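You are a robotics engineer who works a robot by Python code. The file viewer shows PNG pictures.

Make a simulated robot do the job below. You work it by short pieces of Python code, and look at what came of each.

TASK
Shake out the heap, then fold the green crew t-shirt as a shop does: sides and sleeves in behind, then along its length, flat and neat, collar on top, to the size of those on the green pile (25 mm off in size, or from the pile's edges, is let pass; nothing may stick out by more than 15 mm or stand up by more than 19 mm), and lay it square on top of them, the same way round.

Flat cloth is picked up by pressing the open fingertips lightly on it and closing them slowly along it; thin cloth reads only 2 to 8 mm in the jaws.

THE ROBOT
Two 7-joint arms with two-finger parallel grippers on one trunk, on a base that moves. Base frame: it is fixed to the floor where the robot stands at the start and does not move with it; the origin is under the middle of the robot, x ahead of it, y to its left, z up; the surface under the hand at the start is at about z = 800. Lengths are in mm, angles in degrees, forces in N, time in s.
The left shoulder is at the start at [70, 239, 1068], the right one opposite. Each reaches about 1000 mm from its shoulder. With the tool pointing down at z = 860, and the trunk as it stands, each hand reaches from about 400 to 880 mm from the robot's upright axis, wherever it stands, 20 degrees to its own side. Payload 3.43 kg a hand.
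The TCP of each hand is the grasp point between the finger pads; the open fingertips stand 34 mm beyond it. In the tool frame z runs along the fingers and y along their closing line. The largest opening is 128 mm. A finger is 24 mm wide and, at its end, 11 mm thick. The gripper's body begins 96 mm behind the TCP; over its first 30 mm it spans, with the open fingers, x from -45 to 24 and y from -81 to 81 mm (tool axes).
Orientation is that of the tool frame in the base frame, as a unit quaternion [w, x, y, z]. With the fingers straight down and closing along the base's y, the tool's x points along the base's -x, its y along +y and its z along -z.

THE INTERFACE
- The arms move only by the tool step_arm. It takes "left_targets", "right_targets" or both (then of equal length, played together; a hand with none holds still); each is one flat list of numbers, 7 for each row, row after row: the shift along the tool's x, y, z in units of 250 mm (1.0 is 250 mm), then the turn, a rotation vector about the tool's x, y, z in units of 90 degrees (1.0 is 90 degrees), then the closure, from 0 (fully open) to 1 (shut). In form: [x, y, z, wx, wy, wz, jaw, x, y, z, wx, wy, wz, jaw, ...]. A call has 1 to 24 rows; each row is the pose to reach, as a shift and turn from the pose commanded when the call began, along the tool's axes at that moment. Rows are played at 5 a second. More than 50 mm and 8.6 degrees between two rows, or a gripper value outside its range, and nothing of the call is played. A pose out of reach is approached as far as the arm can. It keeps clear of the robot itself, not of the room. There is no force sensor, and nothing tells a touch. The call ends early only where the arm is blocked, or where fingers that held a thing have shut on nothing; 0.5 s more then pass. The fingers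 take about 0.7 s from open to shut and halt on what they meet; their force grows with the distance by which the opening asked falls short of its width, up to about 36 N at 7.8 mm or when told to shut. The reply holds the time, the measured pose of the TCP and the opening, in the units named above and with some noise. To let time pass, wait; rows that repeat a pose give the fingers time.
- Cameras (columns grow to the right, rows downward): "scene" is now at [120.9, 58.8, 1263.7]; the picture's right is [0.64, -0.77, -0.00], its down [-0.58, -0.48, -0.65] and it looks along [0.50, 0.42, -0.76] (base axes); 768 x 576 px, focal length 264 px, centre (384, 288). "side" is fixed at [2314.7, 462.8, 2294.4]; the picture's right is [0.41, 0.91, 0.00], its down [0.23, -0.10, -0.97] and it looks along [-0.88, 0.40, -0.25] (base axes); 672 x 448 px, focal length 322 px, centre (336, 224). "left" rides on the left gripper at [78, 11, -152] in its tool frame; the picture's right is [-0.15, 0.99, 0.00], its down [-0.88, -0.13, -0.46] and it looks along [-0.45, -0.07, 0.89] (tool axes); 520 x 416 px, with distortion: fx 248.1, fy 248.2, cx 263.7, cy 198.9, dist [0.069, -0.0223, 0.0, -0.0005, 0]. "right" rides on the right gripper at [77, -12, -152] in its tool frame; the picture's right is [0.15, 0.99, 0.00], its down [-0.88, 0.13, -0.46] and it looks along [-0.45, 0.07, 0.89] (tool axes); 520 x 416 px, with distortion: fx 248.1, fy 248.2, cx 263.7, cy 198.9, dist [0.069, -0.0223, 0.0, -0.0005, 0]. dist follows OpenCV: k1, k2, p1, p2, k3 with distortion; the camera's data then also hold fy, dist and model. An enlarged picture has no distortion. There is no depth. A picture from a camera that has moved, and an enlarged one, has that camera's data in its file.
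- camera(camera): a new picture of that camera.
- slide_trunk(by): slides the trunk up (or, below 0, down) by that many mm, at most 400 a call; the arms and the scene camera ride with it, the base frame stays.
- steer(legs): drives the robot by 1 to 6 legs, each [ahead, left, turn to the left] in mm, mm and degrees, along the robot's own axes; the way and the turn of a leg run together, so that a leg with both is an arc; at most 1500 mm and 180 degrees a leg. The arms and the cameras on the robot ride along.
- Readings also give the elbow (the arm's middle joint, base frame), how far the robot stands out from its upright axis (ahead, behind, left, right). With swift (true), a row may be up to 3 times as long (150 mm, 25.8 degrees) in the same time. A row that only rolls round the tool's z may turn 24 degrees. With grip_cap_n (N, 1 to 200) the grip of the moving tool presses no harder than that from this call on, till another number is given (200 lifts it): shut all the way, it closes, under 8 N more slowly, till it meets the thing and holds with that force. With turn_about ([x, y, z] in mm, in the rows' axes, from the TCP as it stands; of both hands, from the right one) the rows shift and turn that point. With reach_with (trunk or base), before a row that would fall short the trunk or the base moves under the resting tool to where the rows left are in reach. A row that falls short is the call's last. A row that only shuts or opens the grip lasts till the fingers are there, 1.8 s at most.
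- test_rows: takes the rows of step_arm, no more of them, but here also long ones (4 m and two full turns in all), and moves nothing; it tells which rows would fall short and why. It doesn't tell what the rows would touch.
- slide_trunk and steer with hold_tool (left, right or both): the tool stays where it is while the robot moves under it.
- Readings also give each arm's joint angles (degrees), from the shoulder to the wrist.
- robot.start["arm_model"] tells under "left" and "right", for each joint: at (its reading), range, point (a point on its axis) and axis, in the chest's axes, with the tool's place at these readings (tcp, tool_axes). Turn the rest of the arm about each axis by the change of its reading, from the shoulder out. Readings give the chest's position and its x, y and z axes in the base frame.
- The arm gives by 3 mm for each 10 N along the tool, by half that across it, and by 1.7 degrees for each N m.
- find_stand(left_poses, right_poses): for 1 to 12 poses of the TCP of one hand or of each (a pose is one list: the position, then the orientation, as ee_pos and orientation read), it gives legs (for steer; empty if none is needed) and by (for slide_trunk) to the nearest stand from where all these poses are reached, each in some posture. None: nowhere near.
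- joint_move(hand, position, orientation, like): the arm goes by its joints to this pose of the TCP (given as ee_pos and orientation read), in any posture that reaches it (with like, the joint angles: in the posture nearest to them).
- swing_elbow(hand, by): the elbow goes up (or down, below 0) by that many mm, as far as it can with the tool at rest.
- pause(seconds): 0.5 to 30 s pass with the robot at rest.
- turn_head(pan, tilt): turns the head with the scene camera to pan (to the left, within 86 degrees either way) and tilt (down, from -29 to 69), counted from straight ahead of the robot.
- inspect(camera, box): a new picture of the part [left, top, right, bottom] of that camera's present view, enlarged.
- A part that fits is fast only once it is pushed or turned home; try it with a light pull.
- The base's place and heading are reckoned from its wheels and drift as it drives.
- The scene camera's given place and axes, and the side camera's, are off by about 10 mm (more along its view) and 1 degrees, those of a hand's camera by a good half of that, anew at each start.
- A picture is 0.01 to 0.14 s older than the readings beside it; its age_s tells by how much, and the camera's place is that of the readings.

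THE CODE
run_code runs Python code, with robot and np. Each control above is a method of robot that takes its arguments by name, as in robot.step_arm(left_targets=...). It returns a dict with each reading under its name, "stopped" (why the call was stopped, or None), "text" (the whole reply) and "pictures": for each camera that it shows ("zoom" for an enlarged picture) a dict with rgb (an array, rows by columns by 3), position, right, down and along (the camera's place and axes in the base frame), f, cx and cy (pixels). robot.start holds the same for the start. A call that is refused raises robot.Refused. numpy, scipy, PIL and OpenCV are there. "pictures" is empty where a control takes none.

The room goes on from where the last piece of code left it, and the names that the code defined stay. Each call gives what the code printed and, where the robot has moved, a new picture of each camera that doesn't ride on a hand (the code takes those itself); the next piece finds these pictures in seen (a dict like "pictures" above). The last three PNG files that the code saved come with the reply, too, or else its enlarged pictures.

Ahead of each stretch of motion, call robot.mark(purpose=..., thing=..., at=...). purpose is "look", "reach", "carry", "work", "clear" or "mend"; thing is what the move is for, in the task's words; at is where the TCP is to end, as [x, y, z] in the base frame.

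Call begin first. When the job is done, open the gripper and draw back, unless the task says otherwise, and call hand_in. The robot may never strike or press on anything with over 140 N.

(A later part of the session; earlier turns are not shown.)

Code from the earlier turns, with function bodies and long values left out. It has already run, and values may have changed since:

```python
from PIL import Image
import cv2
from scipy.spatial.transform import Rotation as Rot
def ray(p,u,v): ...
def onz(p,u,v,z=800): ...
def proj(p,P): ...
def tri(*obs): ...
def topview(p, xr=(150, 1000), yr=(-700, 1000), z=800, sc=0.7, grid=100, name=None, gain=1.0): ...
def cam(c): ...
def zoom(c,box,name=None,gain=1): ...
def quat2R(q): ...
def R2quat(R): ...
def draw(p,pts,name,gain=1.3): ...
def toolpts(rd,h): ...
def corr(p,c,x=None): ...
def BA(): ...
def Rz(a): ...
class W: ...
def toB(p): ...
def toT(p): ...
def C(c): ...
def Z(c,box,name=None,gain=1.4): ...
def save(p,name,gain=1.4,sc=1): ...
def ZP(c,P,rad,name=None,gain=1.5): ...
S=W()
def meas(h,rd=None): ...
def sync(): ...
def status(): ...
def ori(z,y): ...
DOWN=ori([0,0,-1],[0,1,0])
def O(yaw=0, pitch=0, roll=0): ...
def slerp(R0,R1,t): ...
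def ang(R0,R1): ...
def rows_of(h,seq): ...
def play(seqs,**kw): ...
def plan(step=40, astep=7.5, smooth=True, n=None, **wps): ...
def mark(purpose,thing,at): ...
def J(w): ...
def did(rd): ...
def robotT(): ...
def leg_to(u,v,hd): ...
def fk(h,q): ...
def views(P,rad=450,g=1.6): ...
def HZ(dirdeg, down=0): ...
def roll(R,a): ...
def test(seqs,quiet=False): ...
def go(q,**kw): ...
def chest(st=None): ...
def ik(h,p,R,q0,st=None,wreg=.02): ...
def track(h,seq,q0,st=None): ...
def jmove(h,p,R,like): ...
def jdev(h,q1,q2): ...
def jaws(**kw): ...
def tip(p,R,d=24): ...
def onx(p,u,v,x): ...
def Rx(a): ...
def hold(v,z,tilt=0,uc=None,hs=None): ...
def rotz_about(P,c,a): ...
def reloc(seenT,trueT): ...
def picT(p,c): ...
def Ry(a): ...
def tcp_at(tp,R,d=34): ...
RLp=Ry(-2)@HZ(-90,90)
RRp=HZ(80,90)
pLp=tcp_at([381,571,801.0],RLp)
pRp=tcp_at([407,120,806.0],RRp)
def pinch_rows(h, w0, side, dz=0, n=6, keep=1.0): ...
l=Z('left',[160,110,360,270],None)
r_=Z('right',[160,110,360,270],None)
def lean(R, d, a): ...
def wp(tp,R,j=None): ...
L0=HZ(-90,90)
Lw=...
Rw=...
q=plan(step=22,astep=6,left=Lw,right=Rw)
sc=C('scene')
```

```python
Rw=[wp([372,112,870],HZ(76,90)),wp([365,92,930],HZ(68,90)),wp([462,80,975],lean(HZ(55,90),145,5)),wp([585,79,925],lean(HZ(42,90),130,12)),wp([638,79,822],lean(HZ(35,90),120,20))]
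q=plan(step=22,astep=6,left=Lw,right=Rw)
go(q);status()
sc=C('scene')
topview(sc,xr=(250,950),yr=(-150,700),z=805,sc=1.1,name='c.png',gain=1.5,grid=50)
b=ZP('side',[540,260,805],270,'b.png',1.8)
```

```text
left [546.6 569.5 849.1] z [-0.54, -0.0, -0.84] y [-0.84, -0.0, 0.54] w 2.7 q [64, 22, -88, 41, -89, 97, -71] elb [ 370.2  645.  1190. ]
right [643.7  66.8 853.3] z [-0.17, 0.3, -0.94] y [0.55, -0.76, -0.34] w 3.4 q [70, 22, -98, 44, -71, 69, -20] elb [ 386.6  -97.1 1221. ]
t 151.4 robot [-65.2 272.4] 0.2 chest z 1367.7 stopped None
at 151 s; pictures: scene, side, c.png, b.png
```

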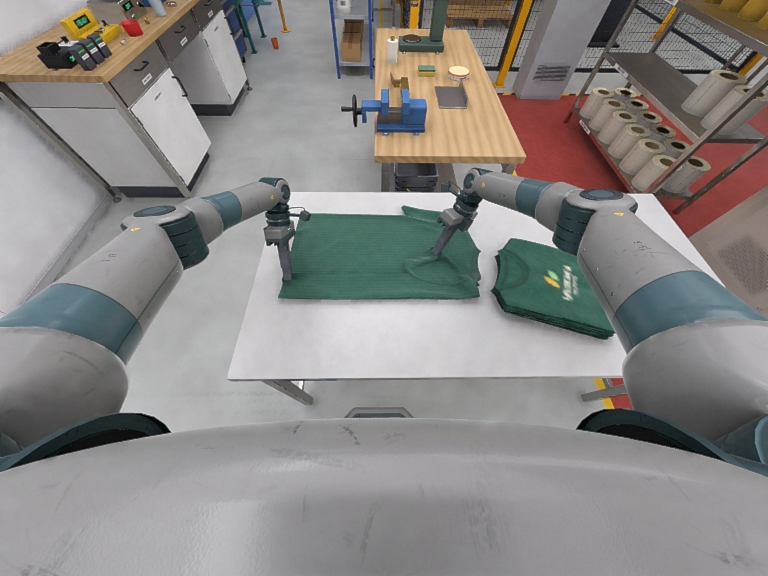

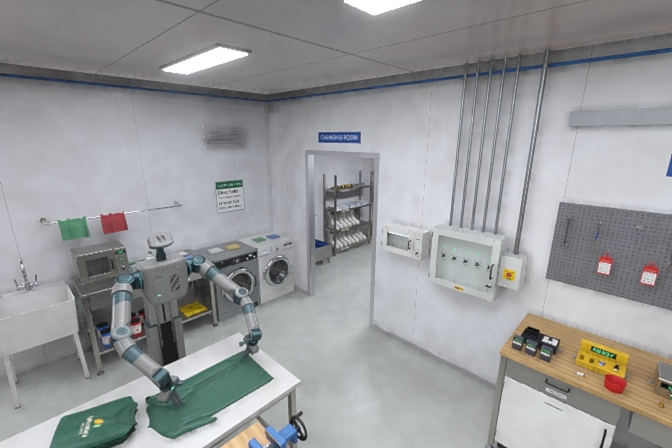

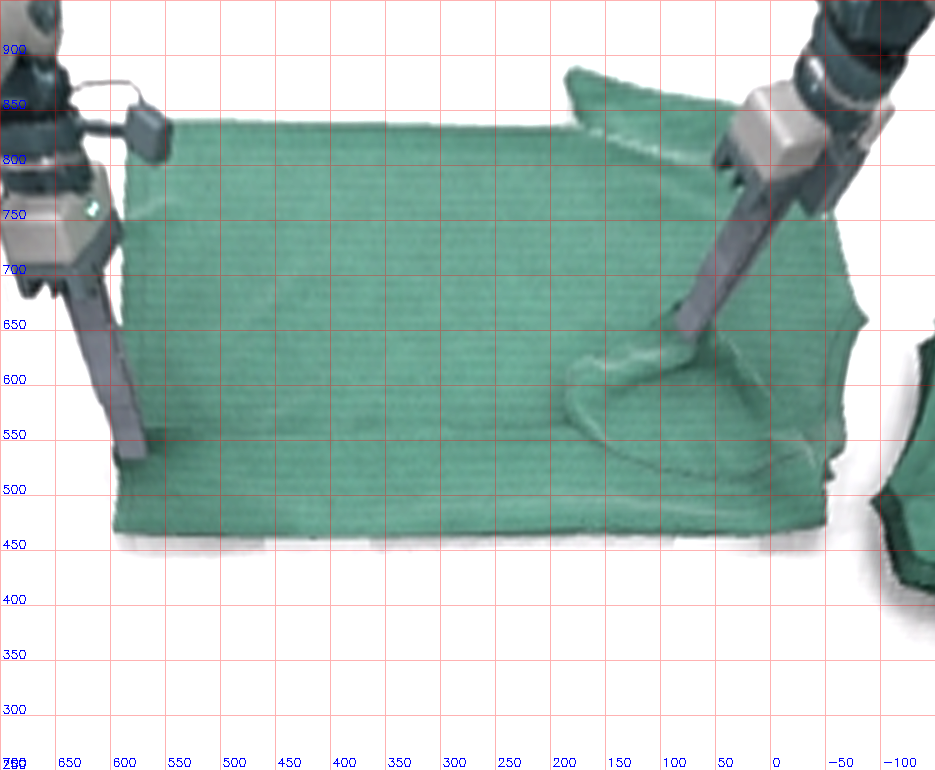

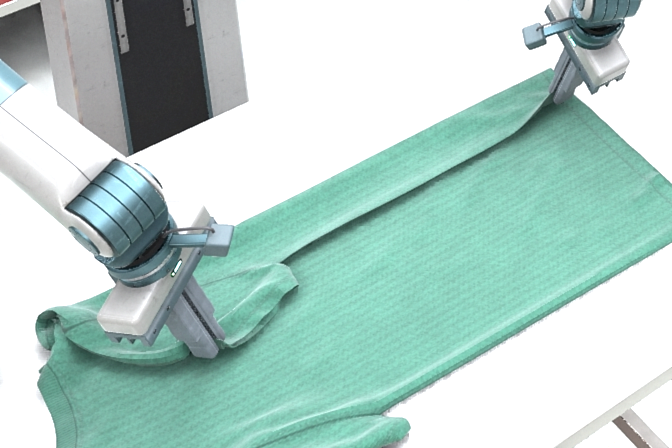

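```python
a=ZP('scene',[560,70,805],130,'a.png',1.9)
b=ZP('side',[560,60,805],120,'b.png',1.8)
save(C('right'),'c.png',1.5,1.6)
```

```text
at 151 s; pictures: a.png, b.png, c.png
```

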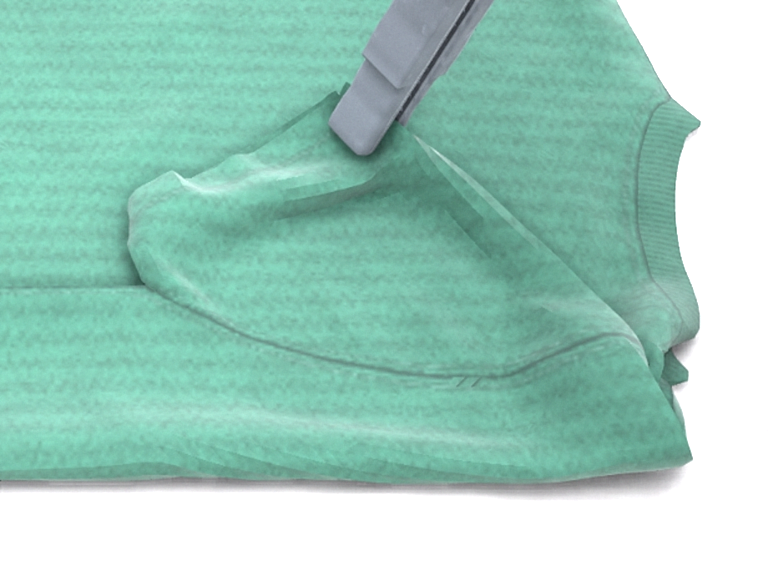

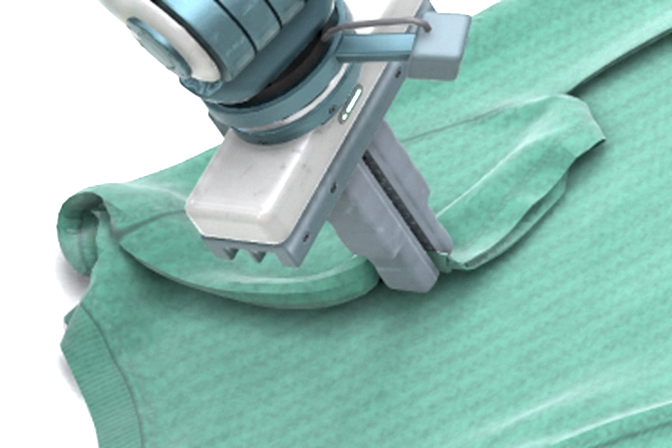

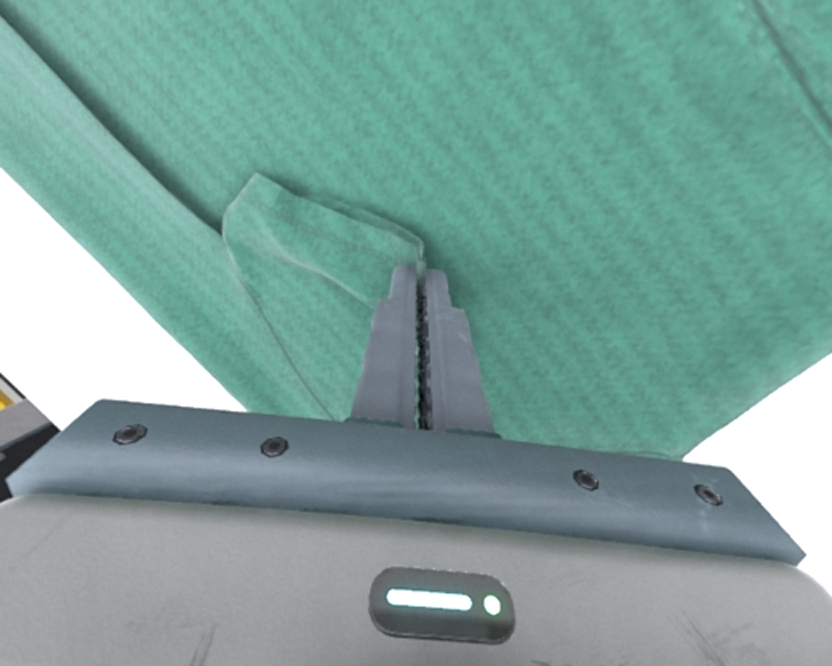

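```python
def release_rows(h,w=16,back=(12,26,40),up=(60,110),extra=(0,0,0)):
    p,R=S.cmd[h];out=[(p+[0,0,1],R,J(w)),(p+[0,0,2],R,J(w))]
    for d in back: out.append((p-R[:,2]*d+[0,0,2],R,J(w)))
    pe=out[-1][0]
    for i,d in enumerate(up): out.append((pe+np.array([0,0,d*.75])+np.array(extra)*(i+1)/len(up),R,J(w)))
    return out
RLe=S.cmd['left'][1];RRe=lean(HZ(35,90),115,20)
q=plan(step=8,left=[wp([531,571,815],RLe)],right=[wp([650,76,816],RRe)])
if go(q):
    mark('clear','green crew t-shirt',S.cmd['right'][0]+[0,0,120])
    go({'left':release_rows('left',up=(50,100),extra=(-20,20,0)),'right':release_rows('right',up=(50,100),extra=(-20,-20,0))})
status()
sc=C('scene')
topview(sc,xr=(350,950),yr=(-150,700),z=805,sc=1.1,name='c.png',gain=1.5,grid=50)
b=ZP('side',[600,230,805],260,'b.png',1.8)
```

```text
left [548.9 589.1 955.5] z [-0.54, 0.0, -0.84] y [-0.84, -0.0, 0.54] w 15.6 q [71, 31, -86, 57, -86, 106, -63] elb [ 365.8  706.1 1244. ]
right [640.5  32.3 961.7] z [-0.15, 0.31, -0.94] y [0.55, -0.77, -0.34] w 16.3 q [80, 33, -100, 62, -69, 71, -12] elb [ 375.  -171.1 1293. ]
t 155.7 robot [-65.2 272.4] 0.2 chest z 1365.2 stopped None
at 156 s; pictures: scene, side, c.png, b.png
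```

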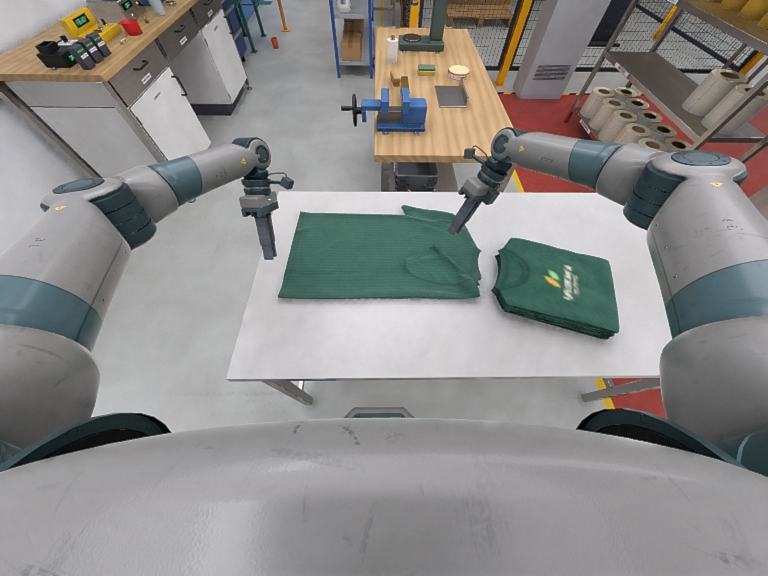

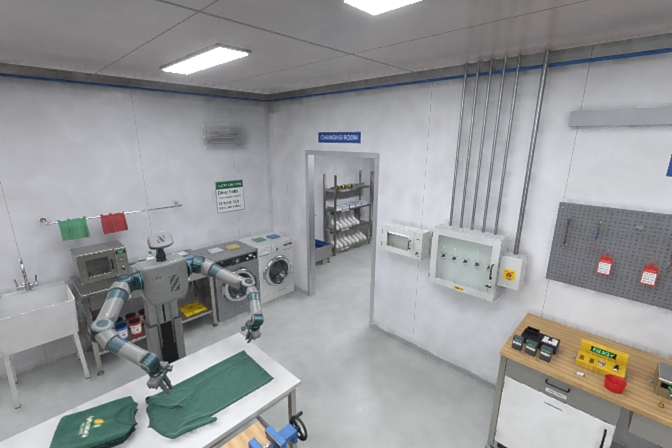

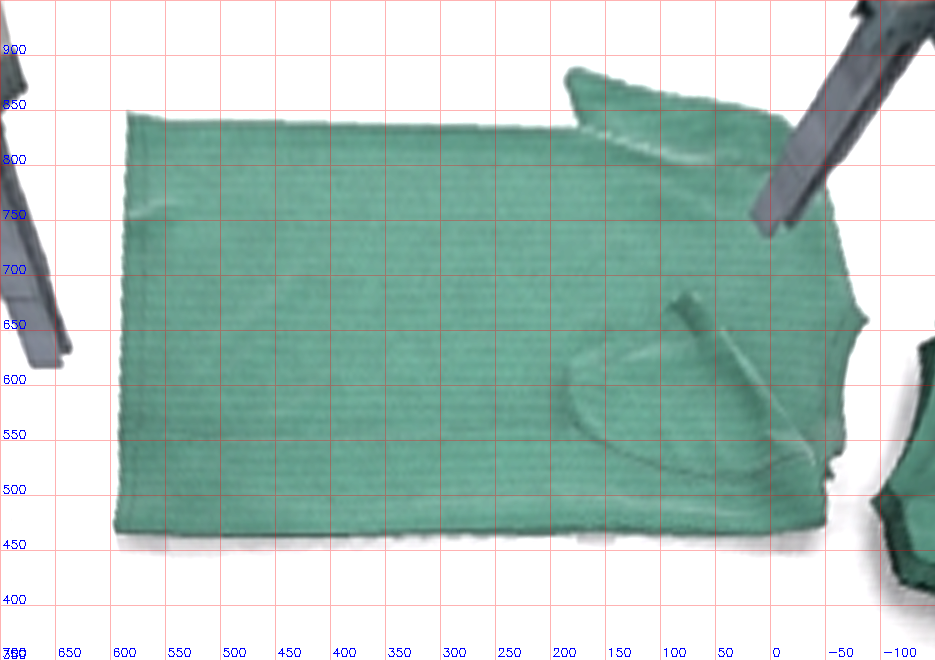

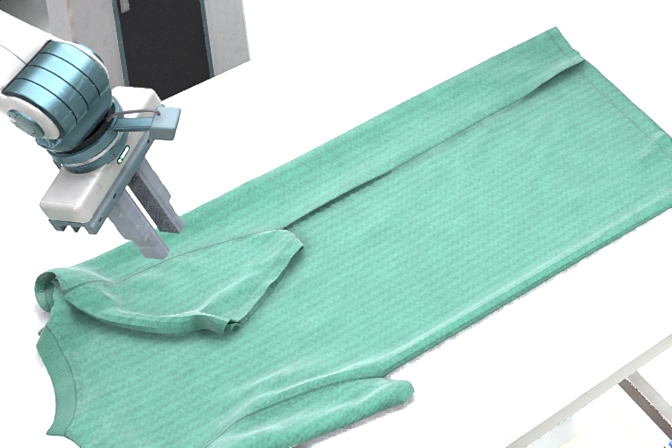

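```python
b=ZP('side',[0,272,950],330,'b.png',1.2)
im=np.array(Image.open('b.png'))
for uu in (-65,35,135):
    for z0 in (750,900):
        u_,v_=proj(b,[uu,272,z0]);cv2.circle(im,(int(u_),int(v_)),2,(255,0,0),-1);cv2.putText(im,str(uu+65),(int(u_)+3,int(v_)),0,.4,(255,255,0),1)
Image.fromarray(im).save('b.png')
st=(40,272,3,1200)
print(ik('right',[856,80,835],HZ(100,90),np.array(S.rd['right_joint angles']),st))
print(ik('left',[826,570,835],HZ(-90,90),np.array(S.rd['left_joint angles']),st))
print(S.rd['stands out'])
```

```text
(array([  82.9,   14.8, -101.1,   35.6,  -83.5,   77.1,  -76.3]), np.float64(0.026592267391391557), np.float64(33.58093449132587))
(array([ 79.6,  18.2, -89.2,  38.1, -94. ,  80.8, -72.9]), np.float64(0.009485332613699035), np.float64(34.23551315441564))
[810.0, 300.0, 500.0, 520.0]
at 156 s; pictures: b.png
```

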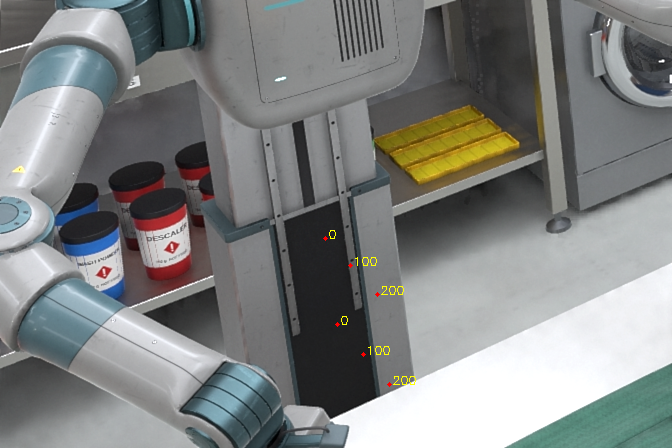

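```python
mark('reach','green crew t-shirt (far hem corner and far sleeve)',[856,85,836])
did(robot.steer(legs=[leg_to(110,272,0)]));status()
q=plan(step=30,left=[wp([826,566,865],HZ(-90,90),J(40))],right=[wp([856,85,870],HZ(80,90),J(50))])
go(q);status()
l=C('left');r_=C('right')
topview(l,xr=(740,900),yr=(490,650),z=803,sc=4,grid=20,name='a.png',gain=1.5)
topview(r_,xr=(720,940),yr=(-20,220),z=810,sc=3.2,grid=20,name='b.png',gain=1.5)
sc=C('scene')
topview(sc,xr=(350,1000),yr=(-150,720),z=803,sc=1.1,name='c.png',gain=1.5,grid=50)
```

```text
left [723.9 588.4 956.1] z [-0.55, 0.0, -0.84] y [-0.84, 0.0, 0.55] w 15.6 q [71, 31, -86, 57, -86, 106, -63] elb [ 541.6  706.3 1244. ]
right [814.   30.7 962.9] z [-0.15, 0.31, -0.94] y [0.54, -0.77, -0.34] w 16.3 q [80, 33, -100, 62, -69, 71, -12] elb [ 549.2 -172.5 1293. ]
t 158.2 robot [110.5 273.7] -0.1 chest z 1365.3 stopped None
left [826.6 566.5 898.7] z [0.0, 0.0, -1.0] y [-1.0, 0.0, -0.0] w 39.5 q [68, 32, -86, 65, -104, 76, -57] elb [ 531.4  715.8 1229. ]
right [856.5  85.9 903.4] z [0.0, -0.0, -1.0] y [0.99, -0.17, 0.0] w 50.2 q [79, 19, -107, 55, -88, 66, -43] elb [ 583.3  -77.3 1274. ]
t 161.0 robot [110.5 273.7] -0.1 chest z 1365.2 stopped None
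at 161 s; pictures: scene, side, a.png, b.png, c.png
```

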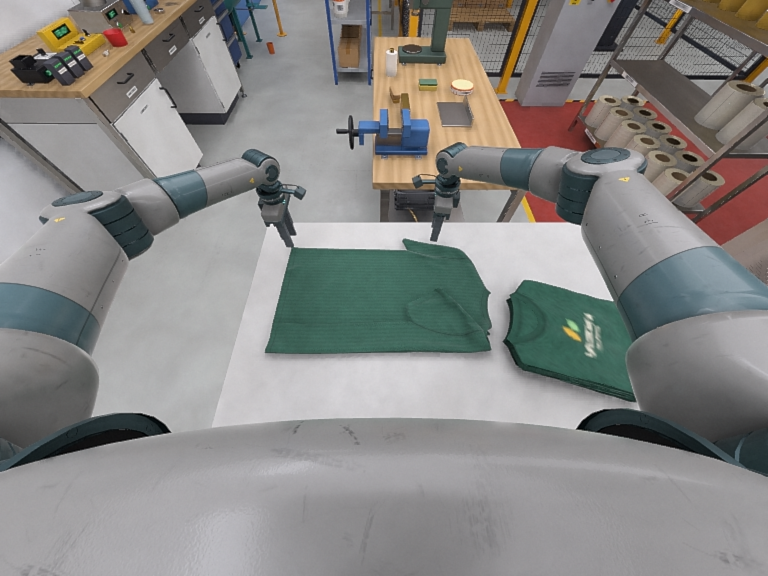

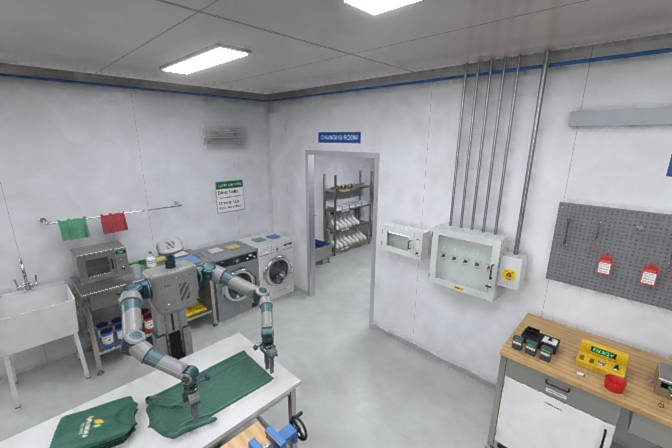

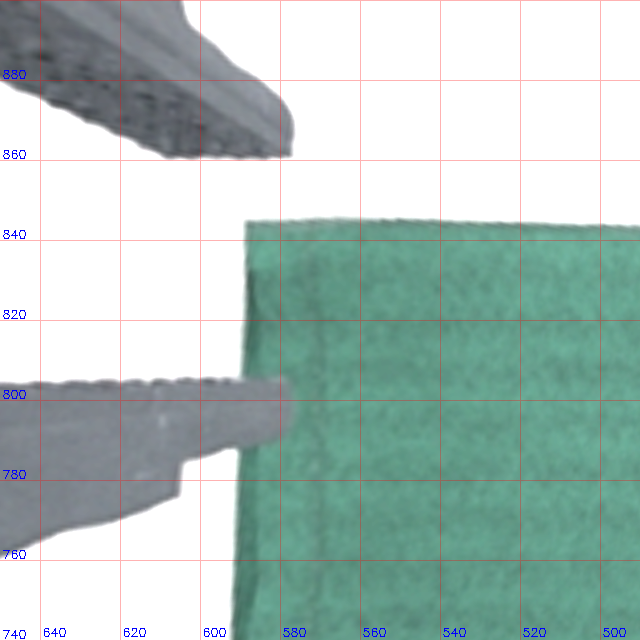

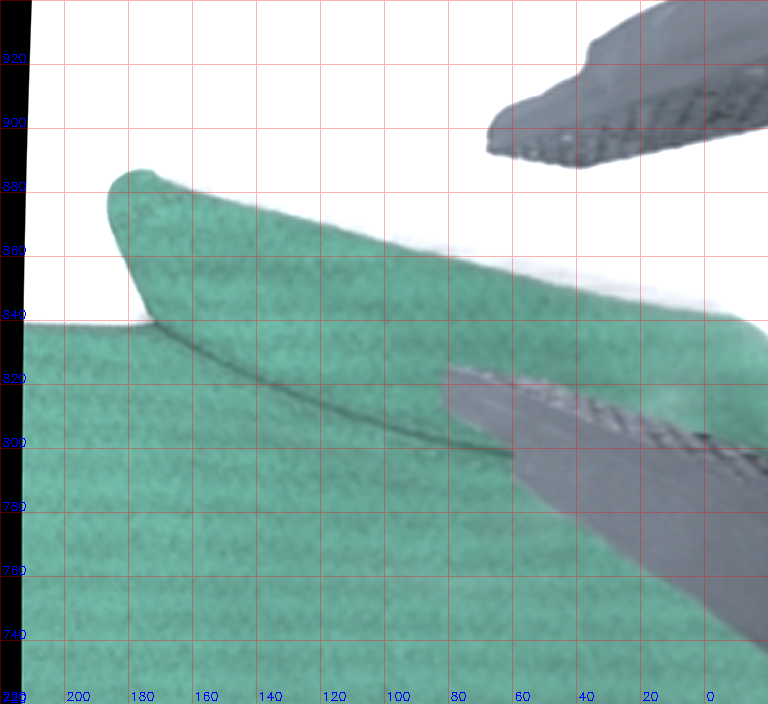

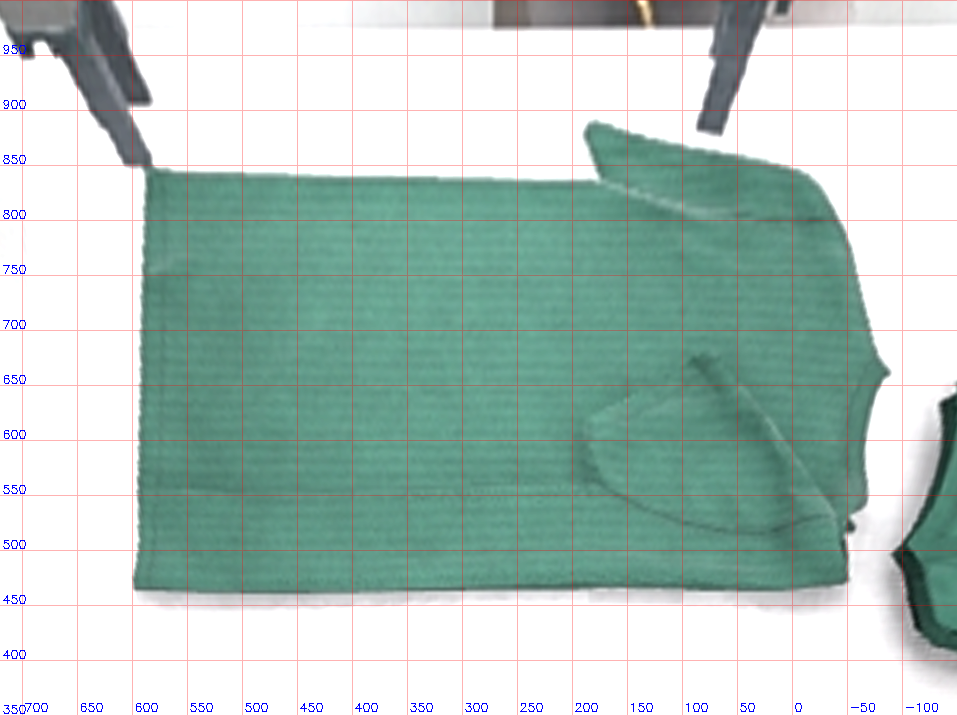

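```python
RLp=Ry(2)@HZ(-90,90);RRp=Ry(2.5)@HZ(78,90)
q=plan(step=16,left=[wp([831,569,801.2],RLp,J(40))],right=[wp([849,90,802.5],RRp,J(40))])
if go(q):
    status()
    l=Z('left',[160,110,360,270],None);r_=Z('right',[160,110,360,270],None)
    Image.fromarray(np.clip(np.hstack([l['rgb'],r_['rgb']])*1.5,0,255).astype(np.uint8)).save('a.png')
    go({'left':pinch_rows('left',40,1,-1.0),'right':pinch_rows('right',40,-1,-0.8)});status()
    l=Z('left',[160,110,360,270],None);r_=Z('right',[160,110,360,270],None)
    Image.fromarray(np.clip(np.hstack([l['rgb'],r_['rgb']])*1.5,0,255).astype(np.uint8)).save('b.png')
    b=ZP('side',[830,90,820],90,'c.png',1.8)
```

```text
left [833.  569.7 835.6] z [-0.03, -0.0, -1.0] y [-1.0, 0.0, 0.03] w 39.9 q [65, 26, -86, 50, -102, 72, -65] elb [ 538.4  674.2 1197. ]
right [851.2  90.4 837.2] z [-0.04, 0.0, -1.0] y [0.98, -0.21, -0.04] w 39.1 q [72, 14, -106, 42, -86, 65, -48] elb [ 579.   -34.6 1226. ]
t 162.8 robot [110.5 273.7] -0.1 chest z 1365.4 stopped None
left [816.  569.6 836. ] z [-0.03, -0.0, -1.0] y [-1.0, 0.0, 0.03] w 3.0 q [64, 29, -86, 56, -103, 72, -62] elb [ 529.1  694.1 1197. ]
right [834.5  94.2 837.6] z [-0.04, 0.0, -1.0] y [0.98, -0.21, -0.04] w 3.8 q [73, 16, -107, 49, -87, 64, -43] elb [ 577.4  -54.4 1231. ]
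t 164.5 robot [110.5 273.7] -0.1 chest z 1365.3 stopped None
at 164 s; pictures: scene, side, a.png, b.png, c.png
```

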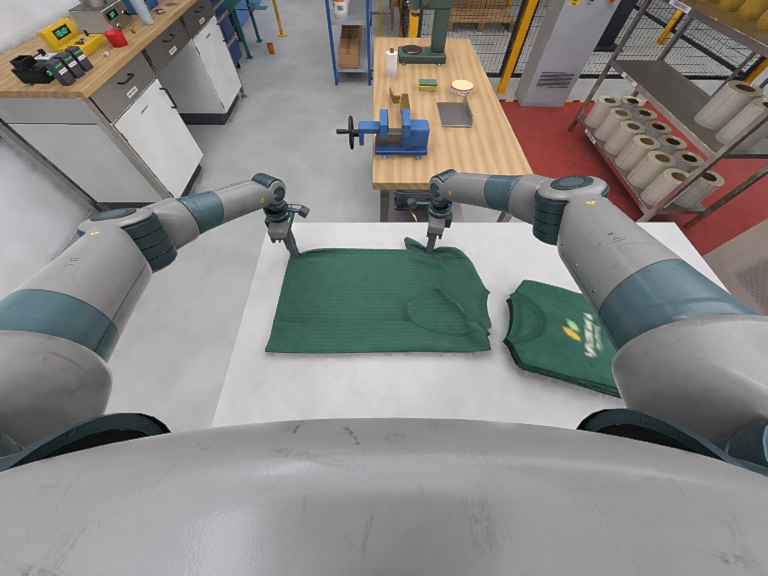

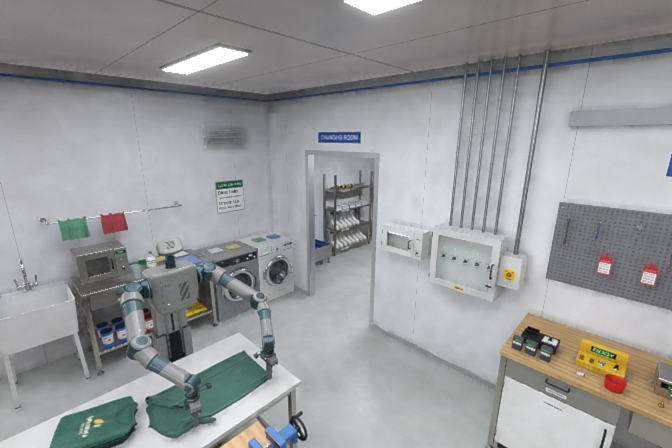

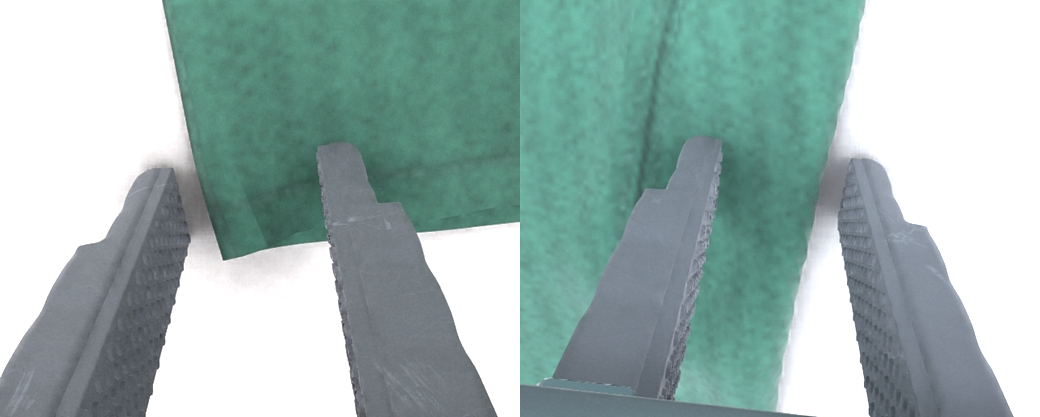

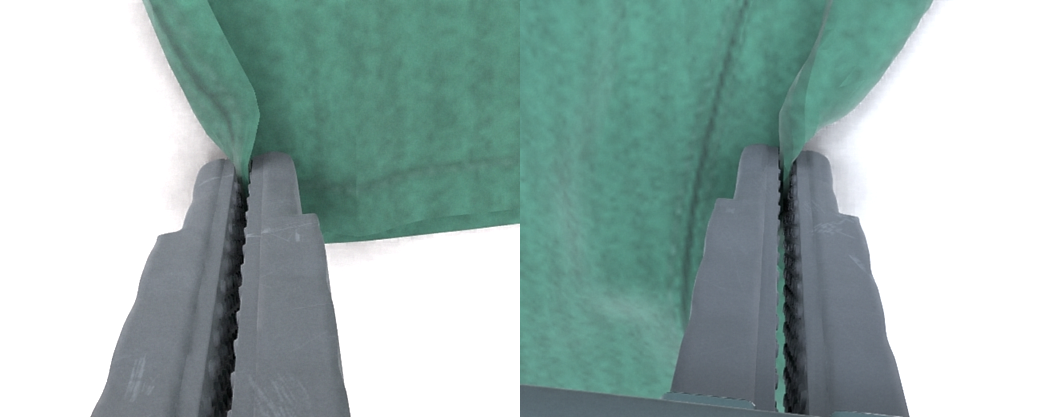

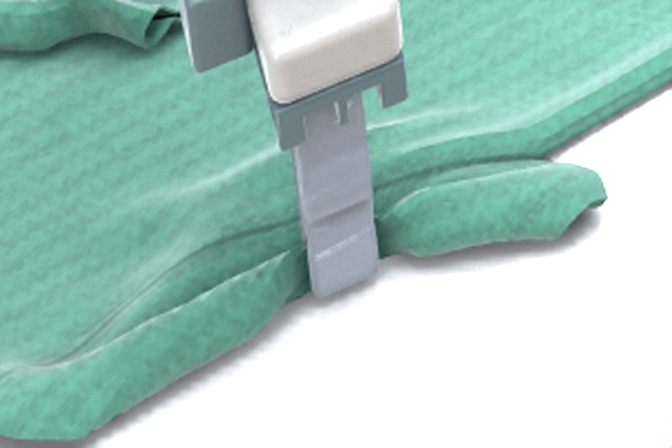

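```python
L0=HZ(-90,90)
Lw=[wp([810,570,822],L0),wp([786,570,856],L0),wp([737,570,872],lean(L0,0,12)),wp([688,570,855],lean(L0,0,25)),wp([665,570,820],lean(L0,0,33))]
Rw=[wp([828,94,828],HZ(80,90)),wp([800,94,870],HZ(84,90)),wp([736,94,893],lean(HZ(90,90),0,12)),wp([674,94,868],lean(HZ(97,90),7,24)),wp([646,94,826],lean(HZ(102,90),12,30))]
q=plan(step=16,astep=6,left=Lw,right=Rw)
mark('work','green crew t-shirt (fold far side and sleeve in)',Rw[-1][0])
go(q);status()
sc=C('scene')
topview(sc,xr=(350,950),yr=(-150,700),z=805,sc=1.1,name='c.png',gain=1.5,grid=50)
b=ZP('side',[640,230,805],250,'b.png',1.8)
b2=ZP('side',[680,70,815],110,'a.png',1.8)
```

```text
left [646.7 570.9 848.4] z [0.55, -0.0, -0.84] y [-0.84, -0.0, -0.55] w 3.0 q [40, 55, -82, 116, -165, 63, -12] elb [ 355.4  846.2 1162. ]
right [629.2  90.6 855.1] z [0.49, 0.11, -0.87] y [0.85, 0.18, 0.5] w 3.8 q [69, 41, -120, 119, -162, 62, 6] elb [ 492.9 -226.3 1231. ]
t 169.2 robot [110.5 273.7] -0.1 chest z 1365.7 stopped None
at 169 s; pictures: scene, side, c.png, b.png, a.png
```

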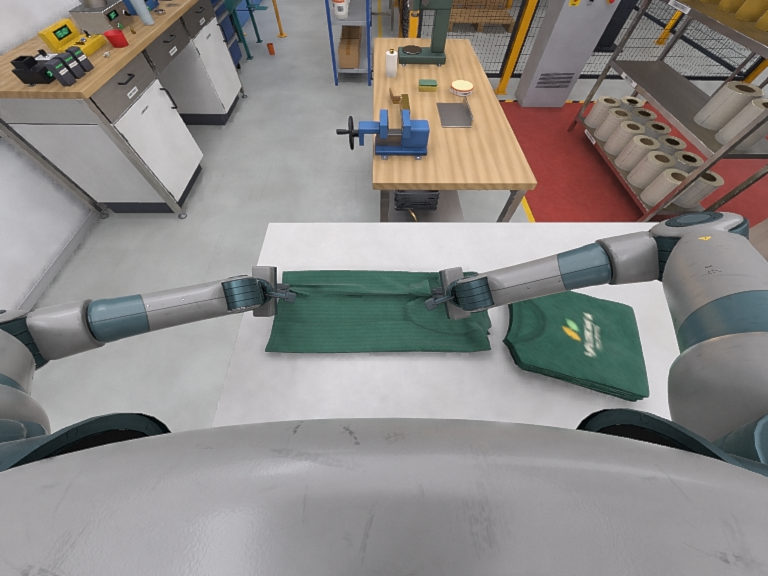

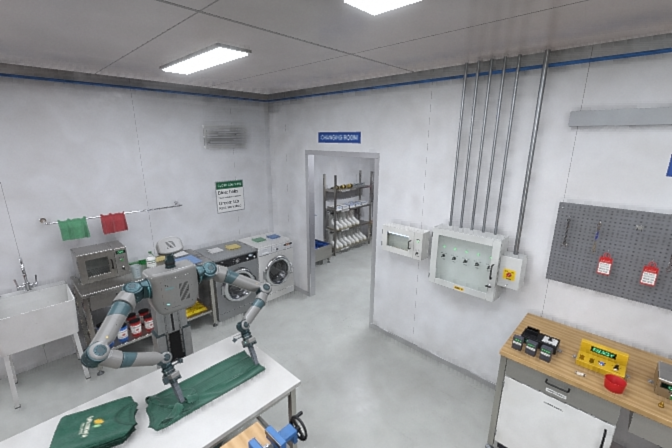

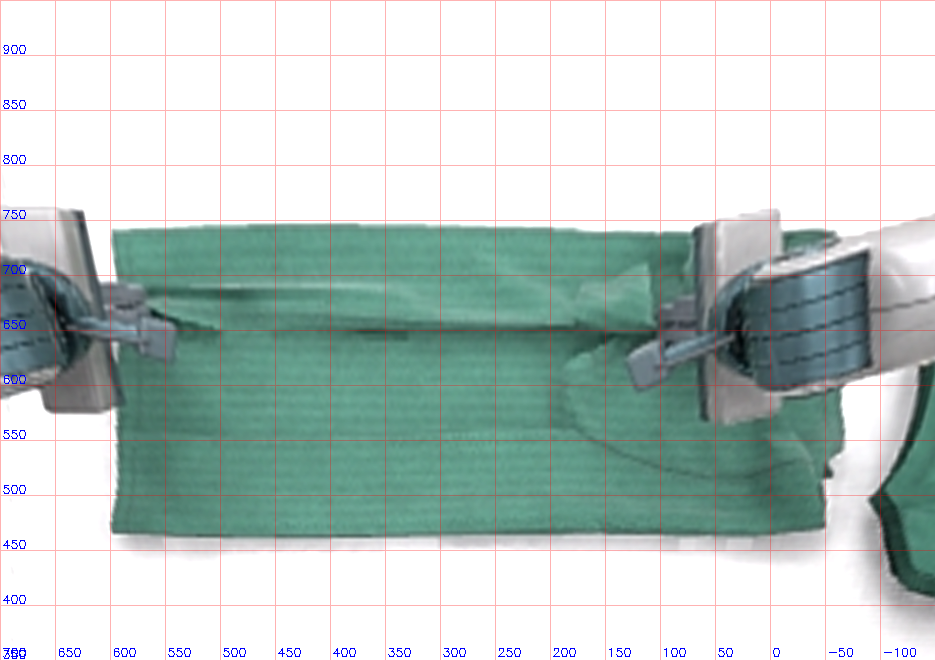

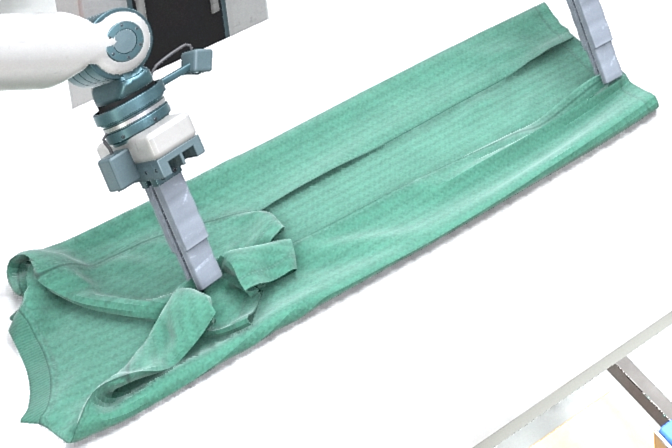

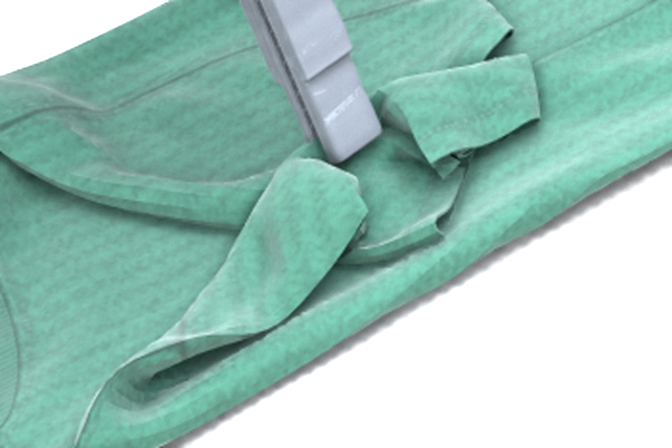

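```python
RLe=S.cmd['left'][1];RRe=S.cmd['right'][1]
q=plan(step=6,left=[wp([659,571,815],RLe)],right=[wp([638,93,820],RRe)])
if go(q):
    mark('clear','green crew t-shirt',S.cmd['right'][0]+[0,0,120])
    ql=release_rows('left',w=18,up=(50,100,140),extra=(0,50,0));qr=release_rows('right',w=20,up=(50,100,140),extra=(20,-30,0))
    for qq in (ql,qr):
        for i,a_ in zip((-3,-2,-1),(7,14,21)): qq[i]=(qq[i][0],lean(qq[i][1],180,a_),qq[i][2])
    go({'left':ql,'right':qr})
status()
sc=C('scene')
topview(sc,xr=(350,950),yr=(-150,700),z=805,sc=1.1,name='c.png',gain=1.5,grid=50)
b=ZP('side',[640,230,805],250,'b.png',1.8)
b2=ZP('side',[680,70,815],110,'a.png',1.8)
```

```text
left [618.9 621.7 983.6] z [0.21, -0.0, -0.98] y [-0.98, -0.0, -0.21] w 17.9 q [36, 59, -47, 123, -124, 90, -38] elb [ 335.3  868.3 1183. ]
right [622.8  56.2 990.4] z [0.14, 0.11, -0.98] y [0.97, 0.18, 0.16] w 19.8 q [94, 47, -121, 123, -112, 58, -18] elb [ 492.4 -259.5 1373. ]
t 172.6 robot [110.5 273.7] -0.1 chest z 1365.0 stopped None
at 173 s; pictures: scene, side, c.png, b.png, a.png
```

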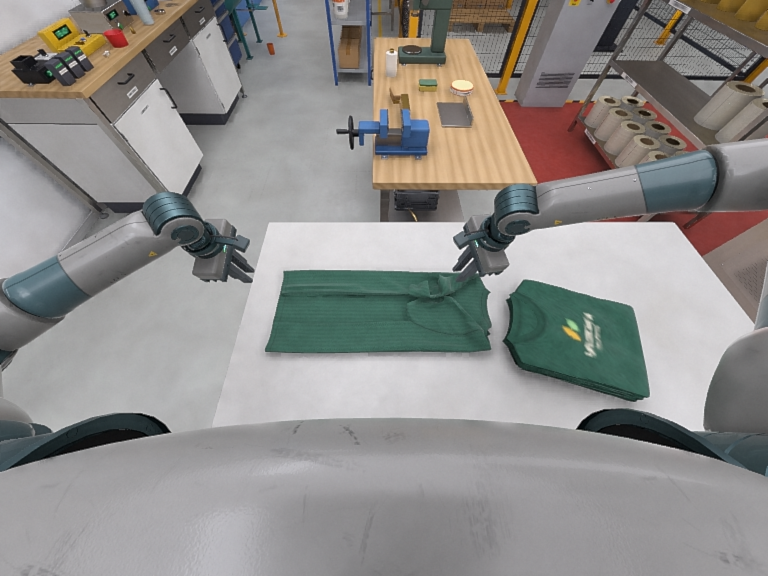

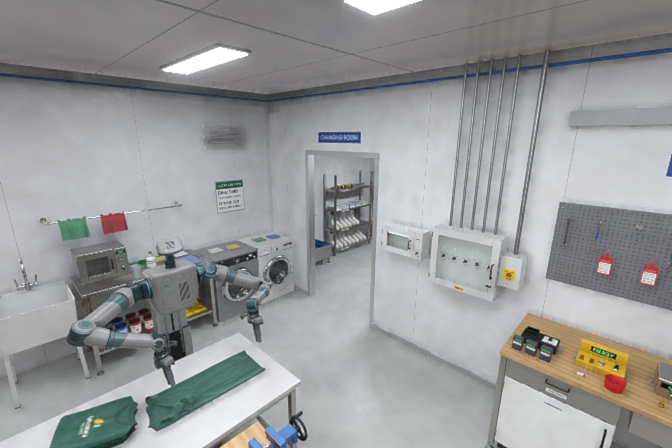

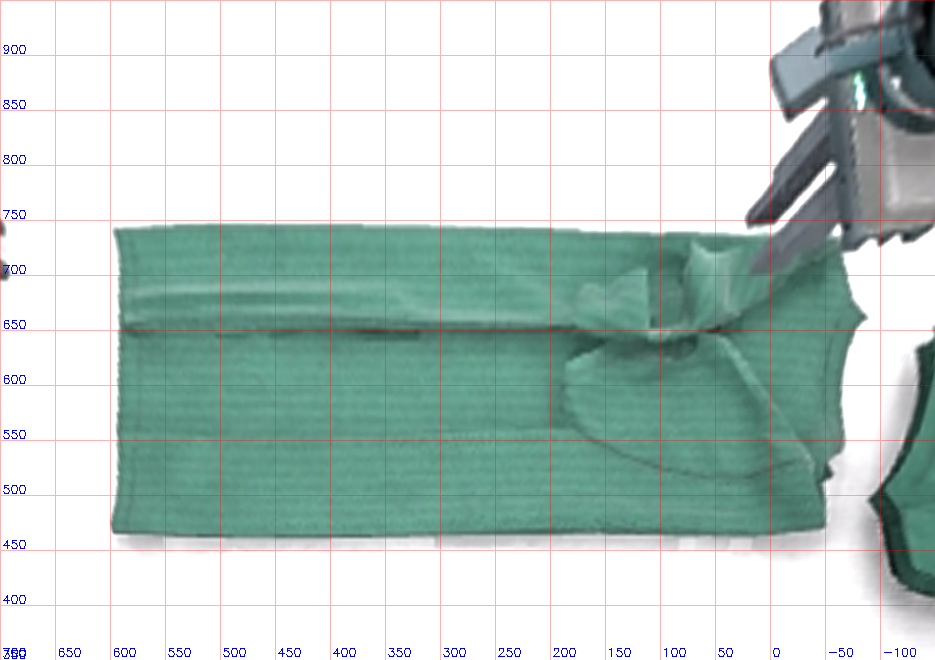

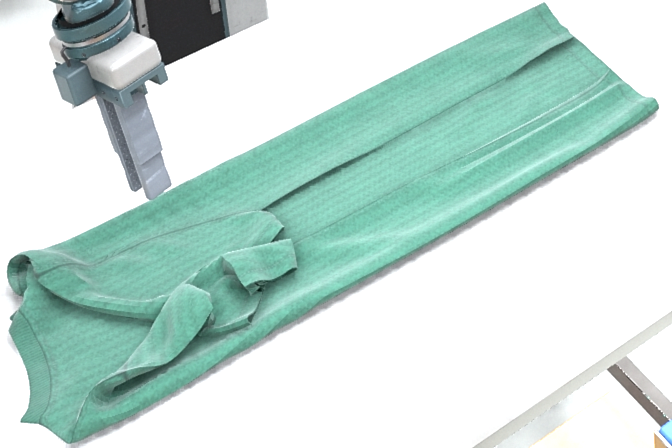

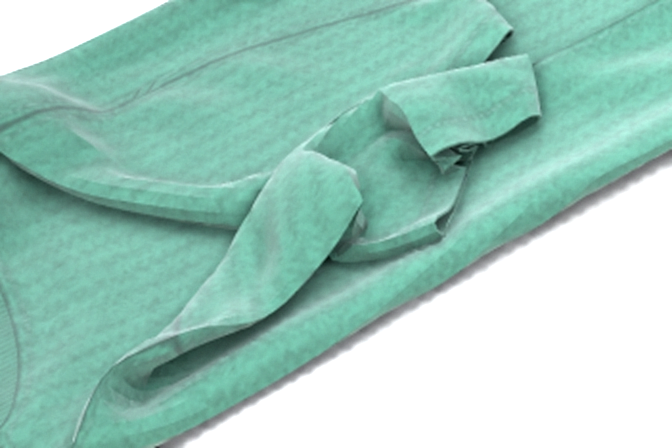

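```python
a=ZP('scene',[680,85,815],85,'a.png',1.9)
b=ZP('side',[690,85,815],75,'b.png',1.8)
r_=ZP('right',[690,90,815],85,None);save(r_,'c.png',1.6,1.6)
```

```text
at 173 s; pictures: a.png, b.png, c.png
```

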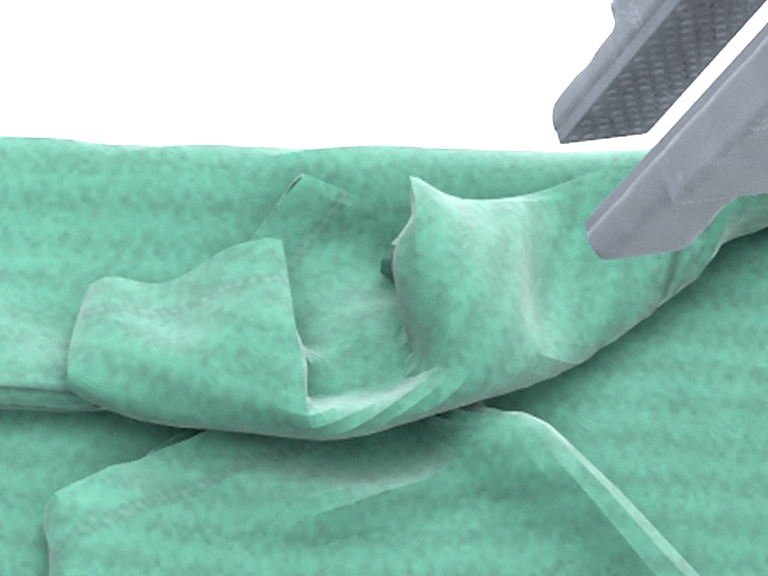

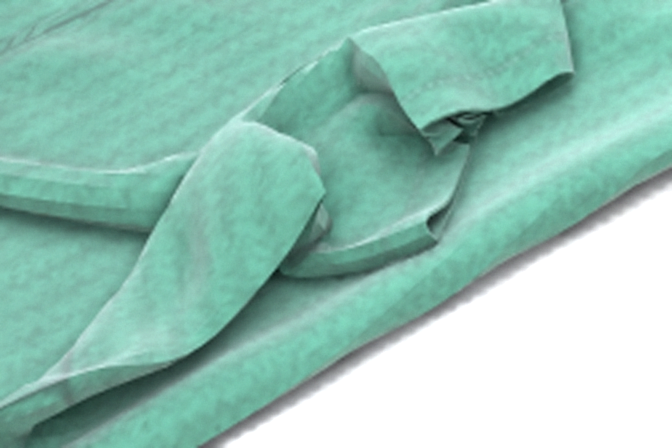

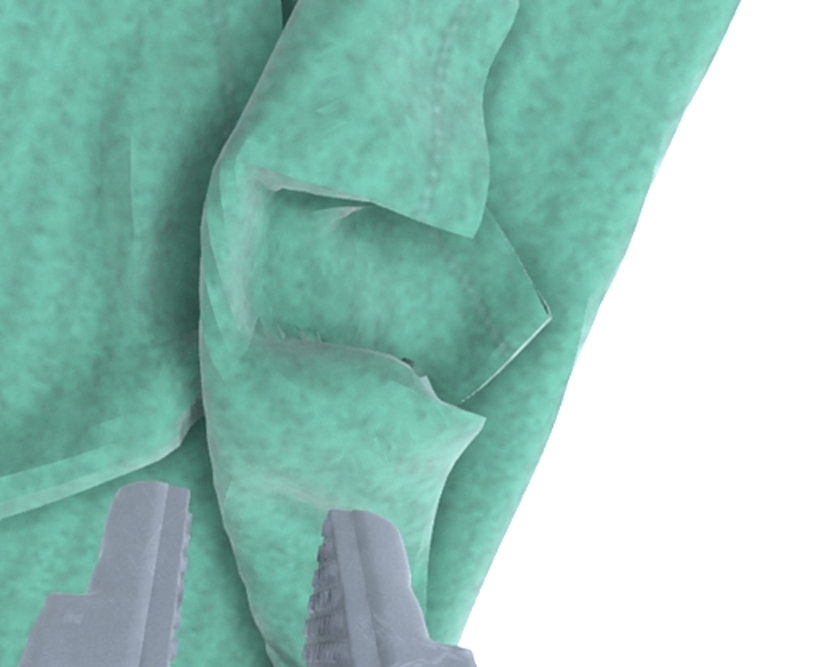

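```python
k=1/1.6
def T3(*o):
    X,r=tri(*o);print(X,r);return X
Xc=T3((a,301,174),(r_,551*k,318*k))
T3((a,301,174),(r_,551*k,318*k),(b,430,222))
T3((a,301,174),(b,440,244))
print('pleat L');T3((a,282,239),(r_,473*k,237*k),(b,437,152))
print('pleat R');T3((a,412,177),(r_,485*k,418*k),(b,325,192))
print('low corner');T3((a,97,280),(r_,518*k,3*k),(b,574,71))
topview(a,xr=(610,760),yr=(-10,190),z=815,sc=4,grid=20,name='a.png',gain=1.7)
```

```text
[724.4 104.6 811.3] [1.5, 1.5]
[717.7 104.9 822.9] [3.3, 1.1, 2.4]
[721.9 105.1 816.2] [1.7, 1.7]
pleat L
[691.2 116.1 826.3] [1.3, 1.2, 0.2]
pleat R
[702.3  78.  844.3] [2.6, 0.4, 2.8]
low corner
[682.6 168.7 818.9] [2.6, 2.2, 0.8]
at 173 s; pictures: a.png
```

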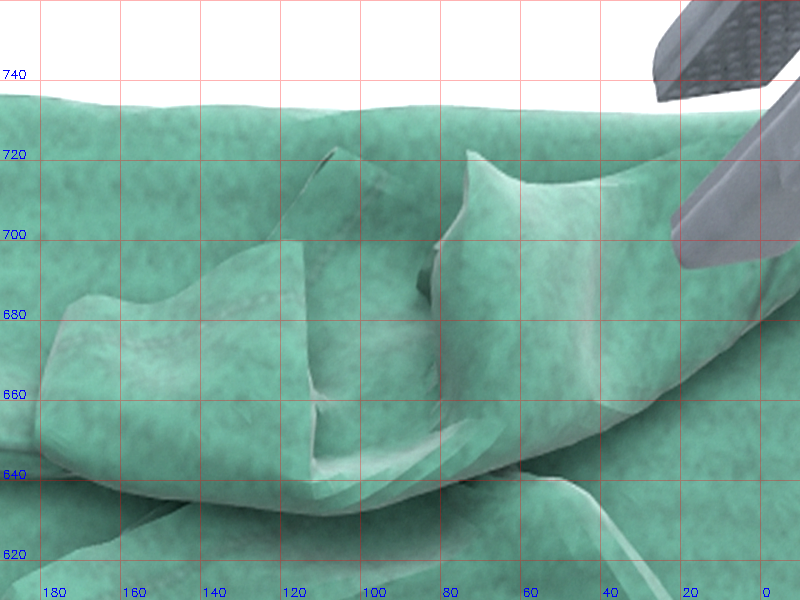

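```python
RRp=HZ(88,90)
mark('reach','green crew t-shirt (far cuff corner)',[709,100,846])
q=plan(step=30,right=[wp([700,95,880],RRp,J(42)),wp([709,100,845],RRp,J(42))])['right']
q+=[wp([709,100,z],RRp,J(42)) for z in (828,817,811.5)]
if go({'right':q}):
    status()
    r_=Z('right',[160,110,360,270],None);save(r_,'a.png',1.5,1.5)
    b=ZP('side',[700,95,820],60,'b.png',1.8)
```

```text
left [618.9 622.6 983.3] z [0.21, -0.0, -0.98] y [-0.98, -0.0, -0.21] w 17.9 q [36, 59, -47, 123, -124, 90, -38] elb [ 335.3  868.3 1184. ]
right [710.3 100.9 845.2] z [-0.0, 0.0, -1.0] y [1.0, -0.03, -0.0] w 41.4 q [80, 27, -120, 87, -99, 56, -23] elb [ 563.8 -136.3 1278. ]
t 175.1 robot [110.5 273.7] -0.1 chest z 1365.8 stopped None
at 175 s; pictures: scene, side, a.png, b.png
```

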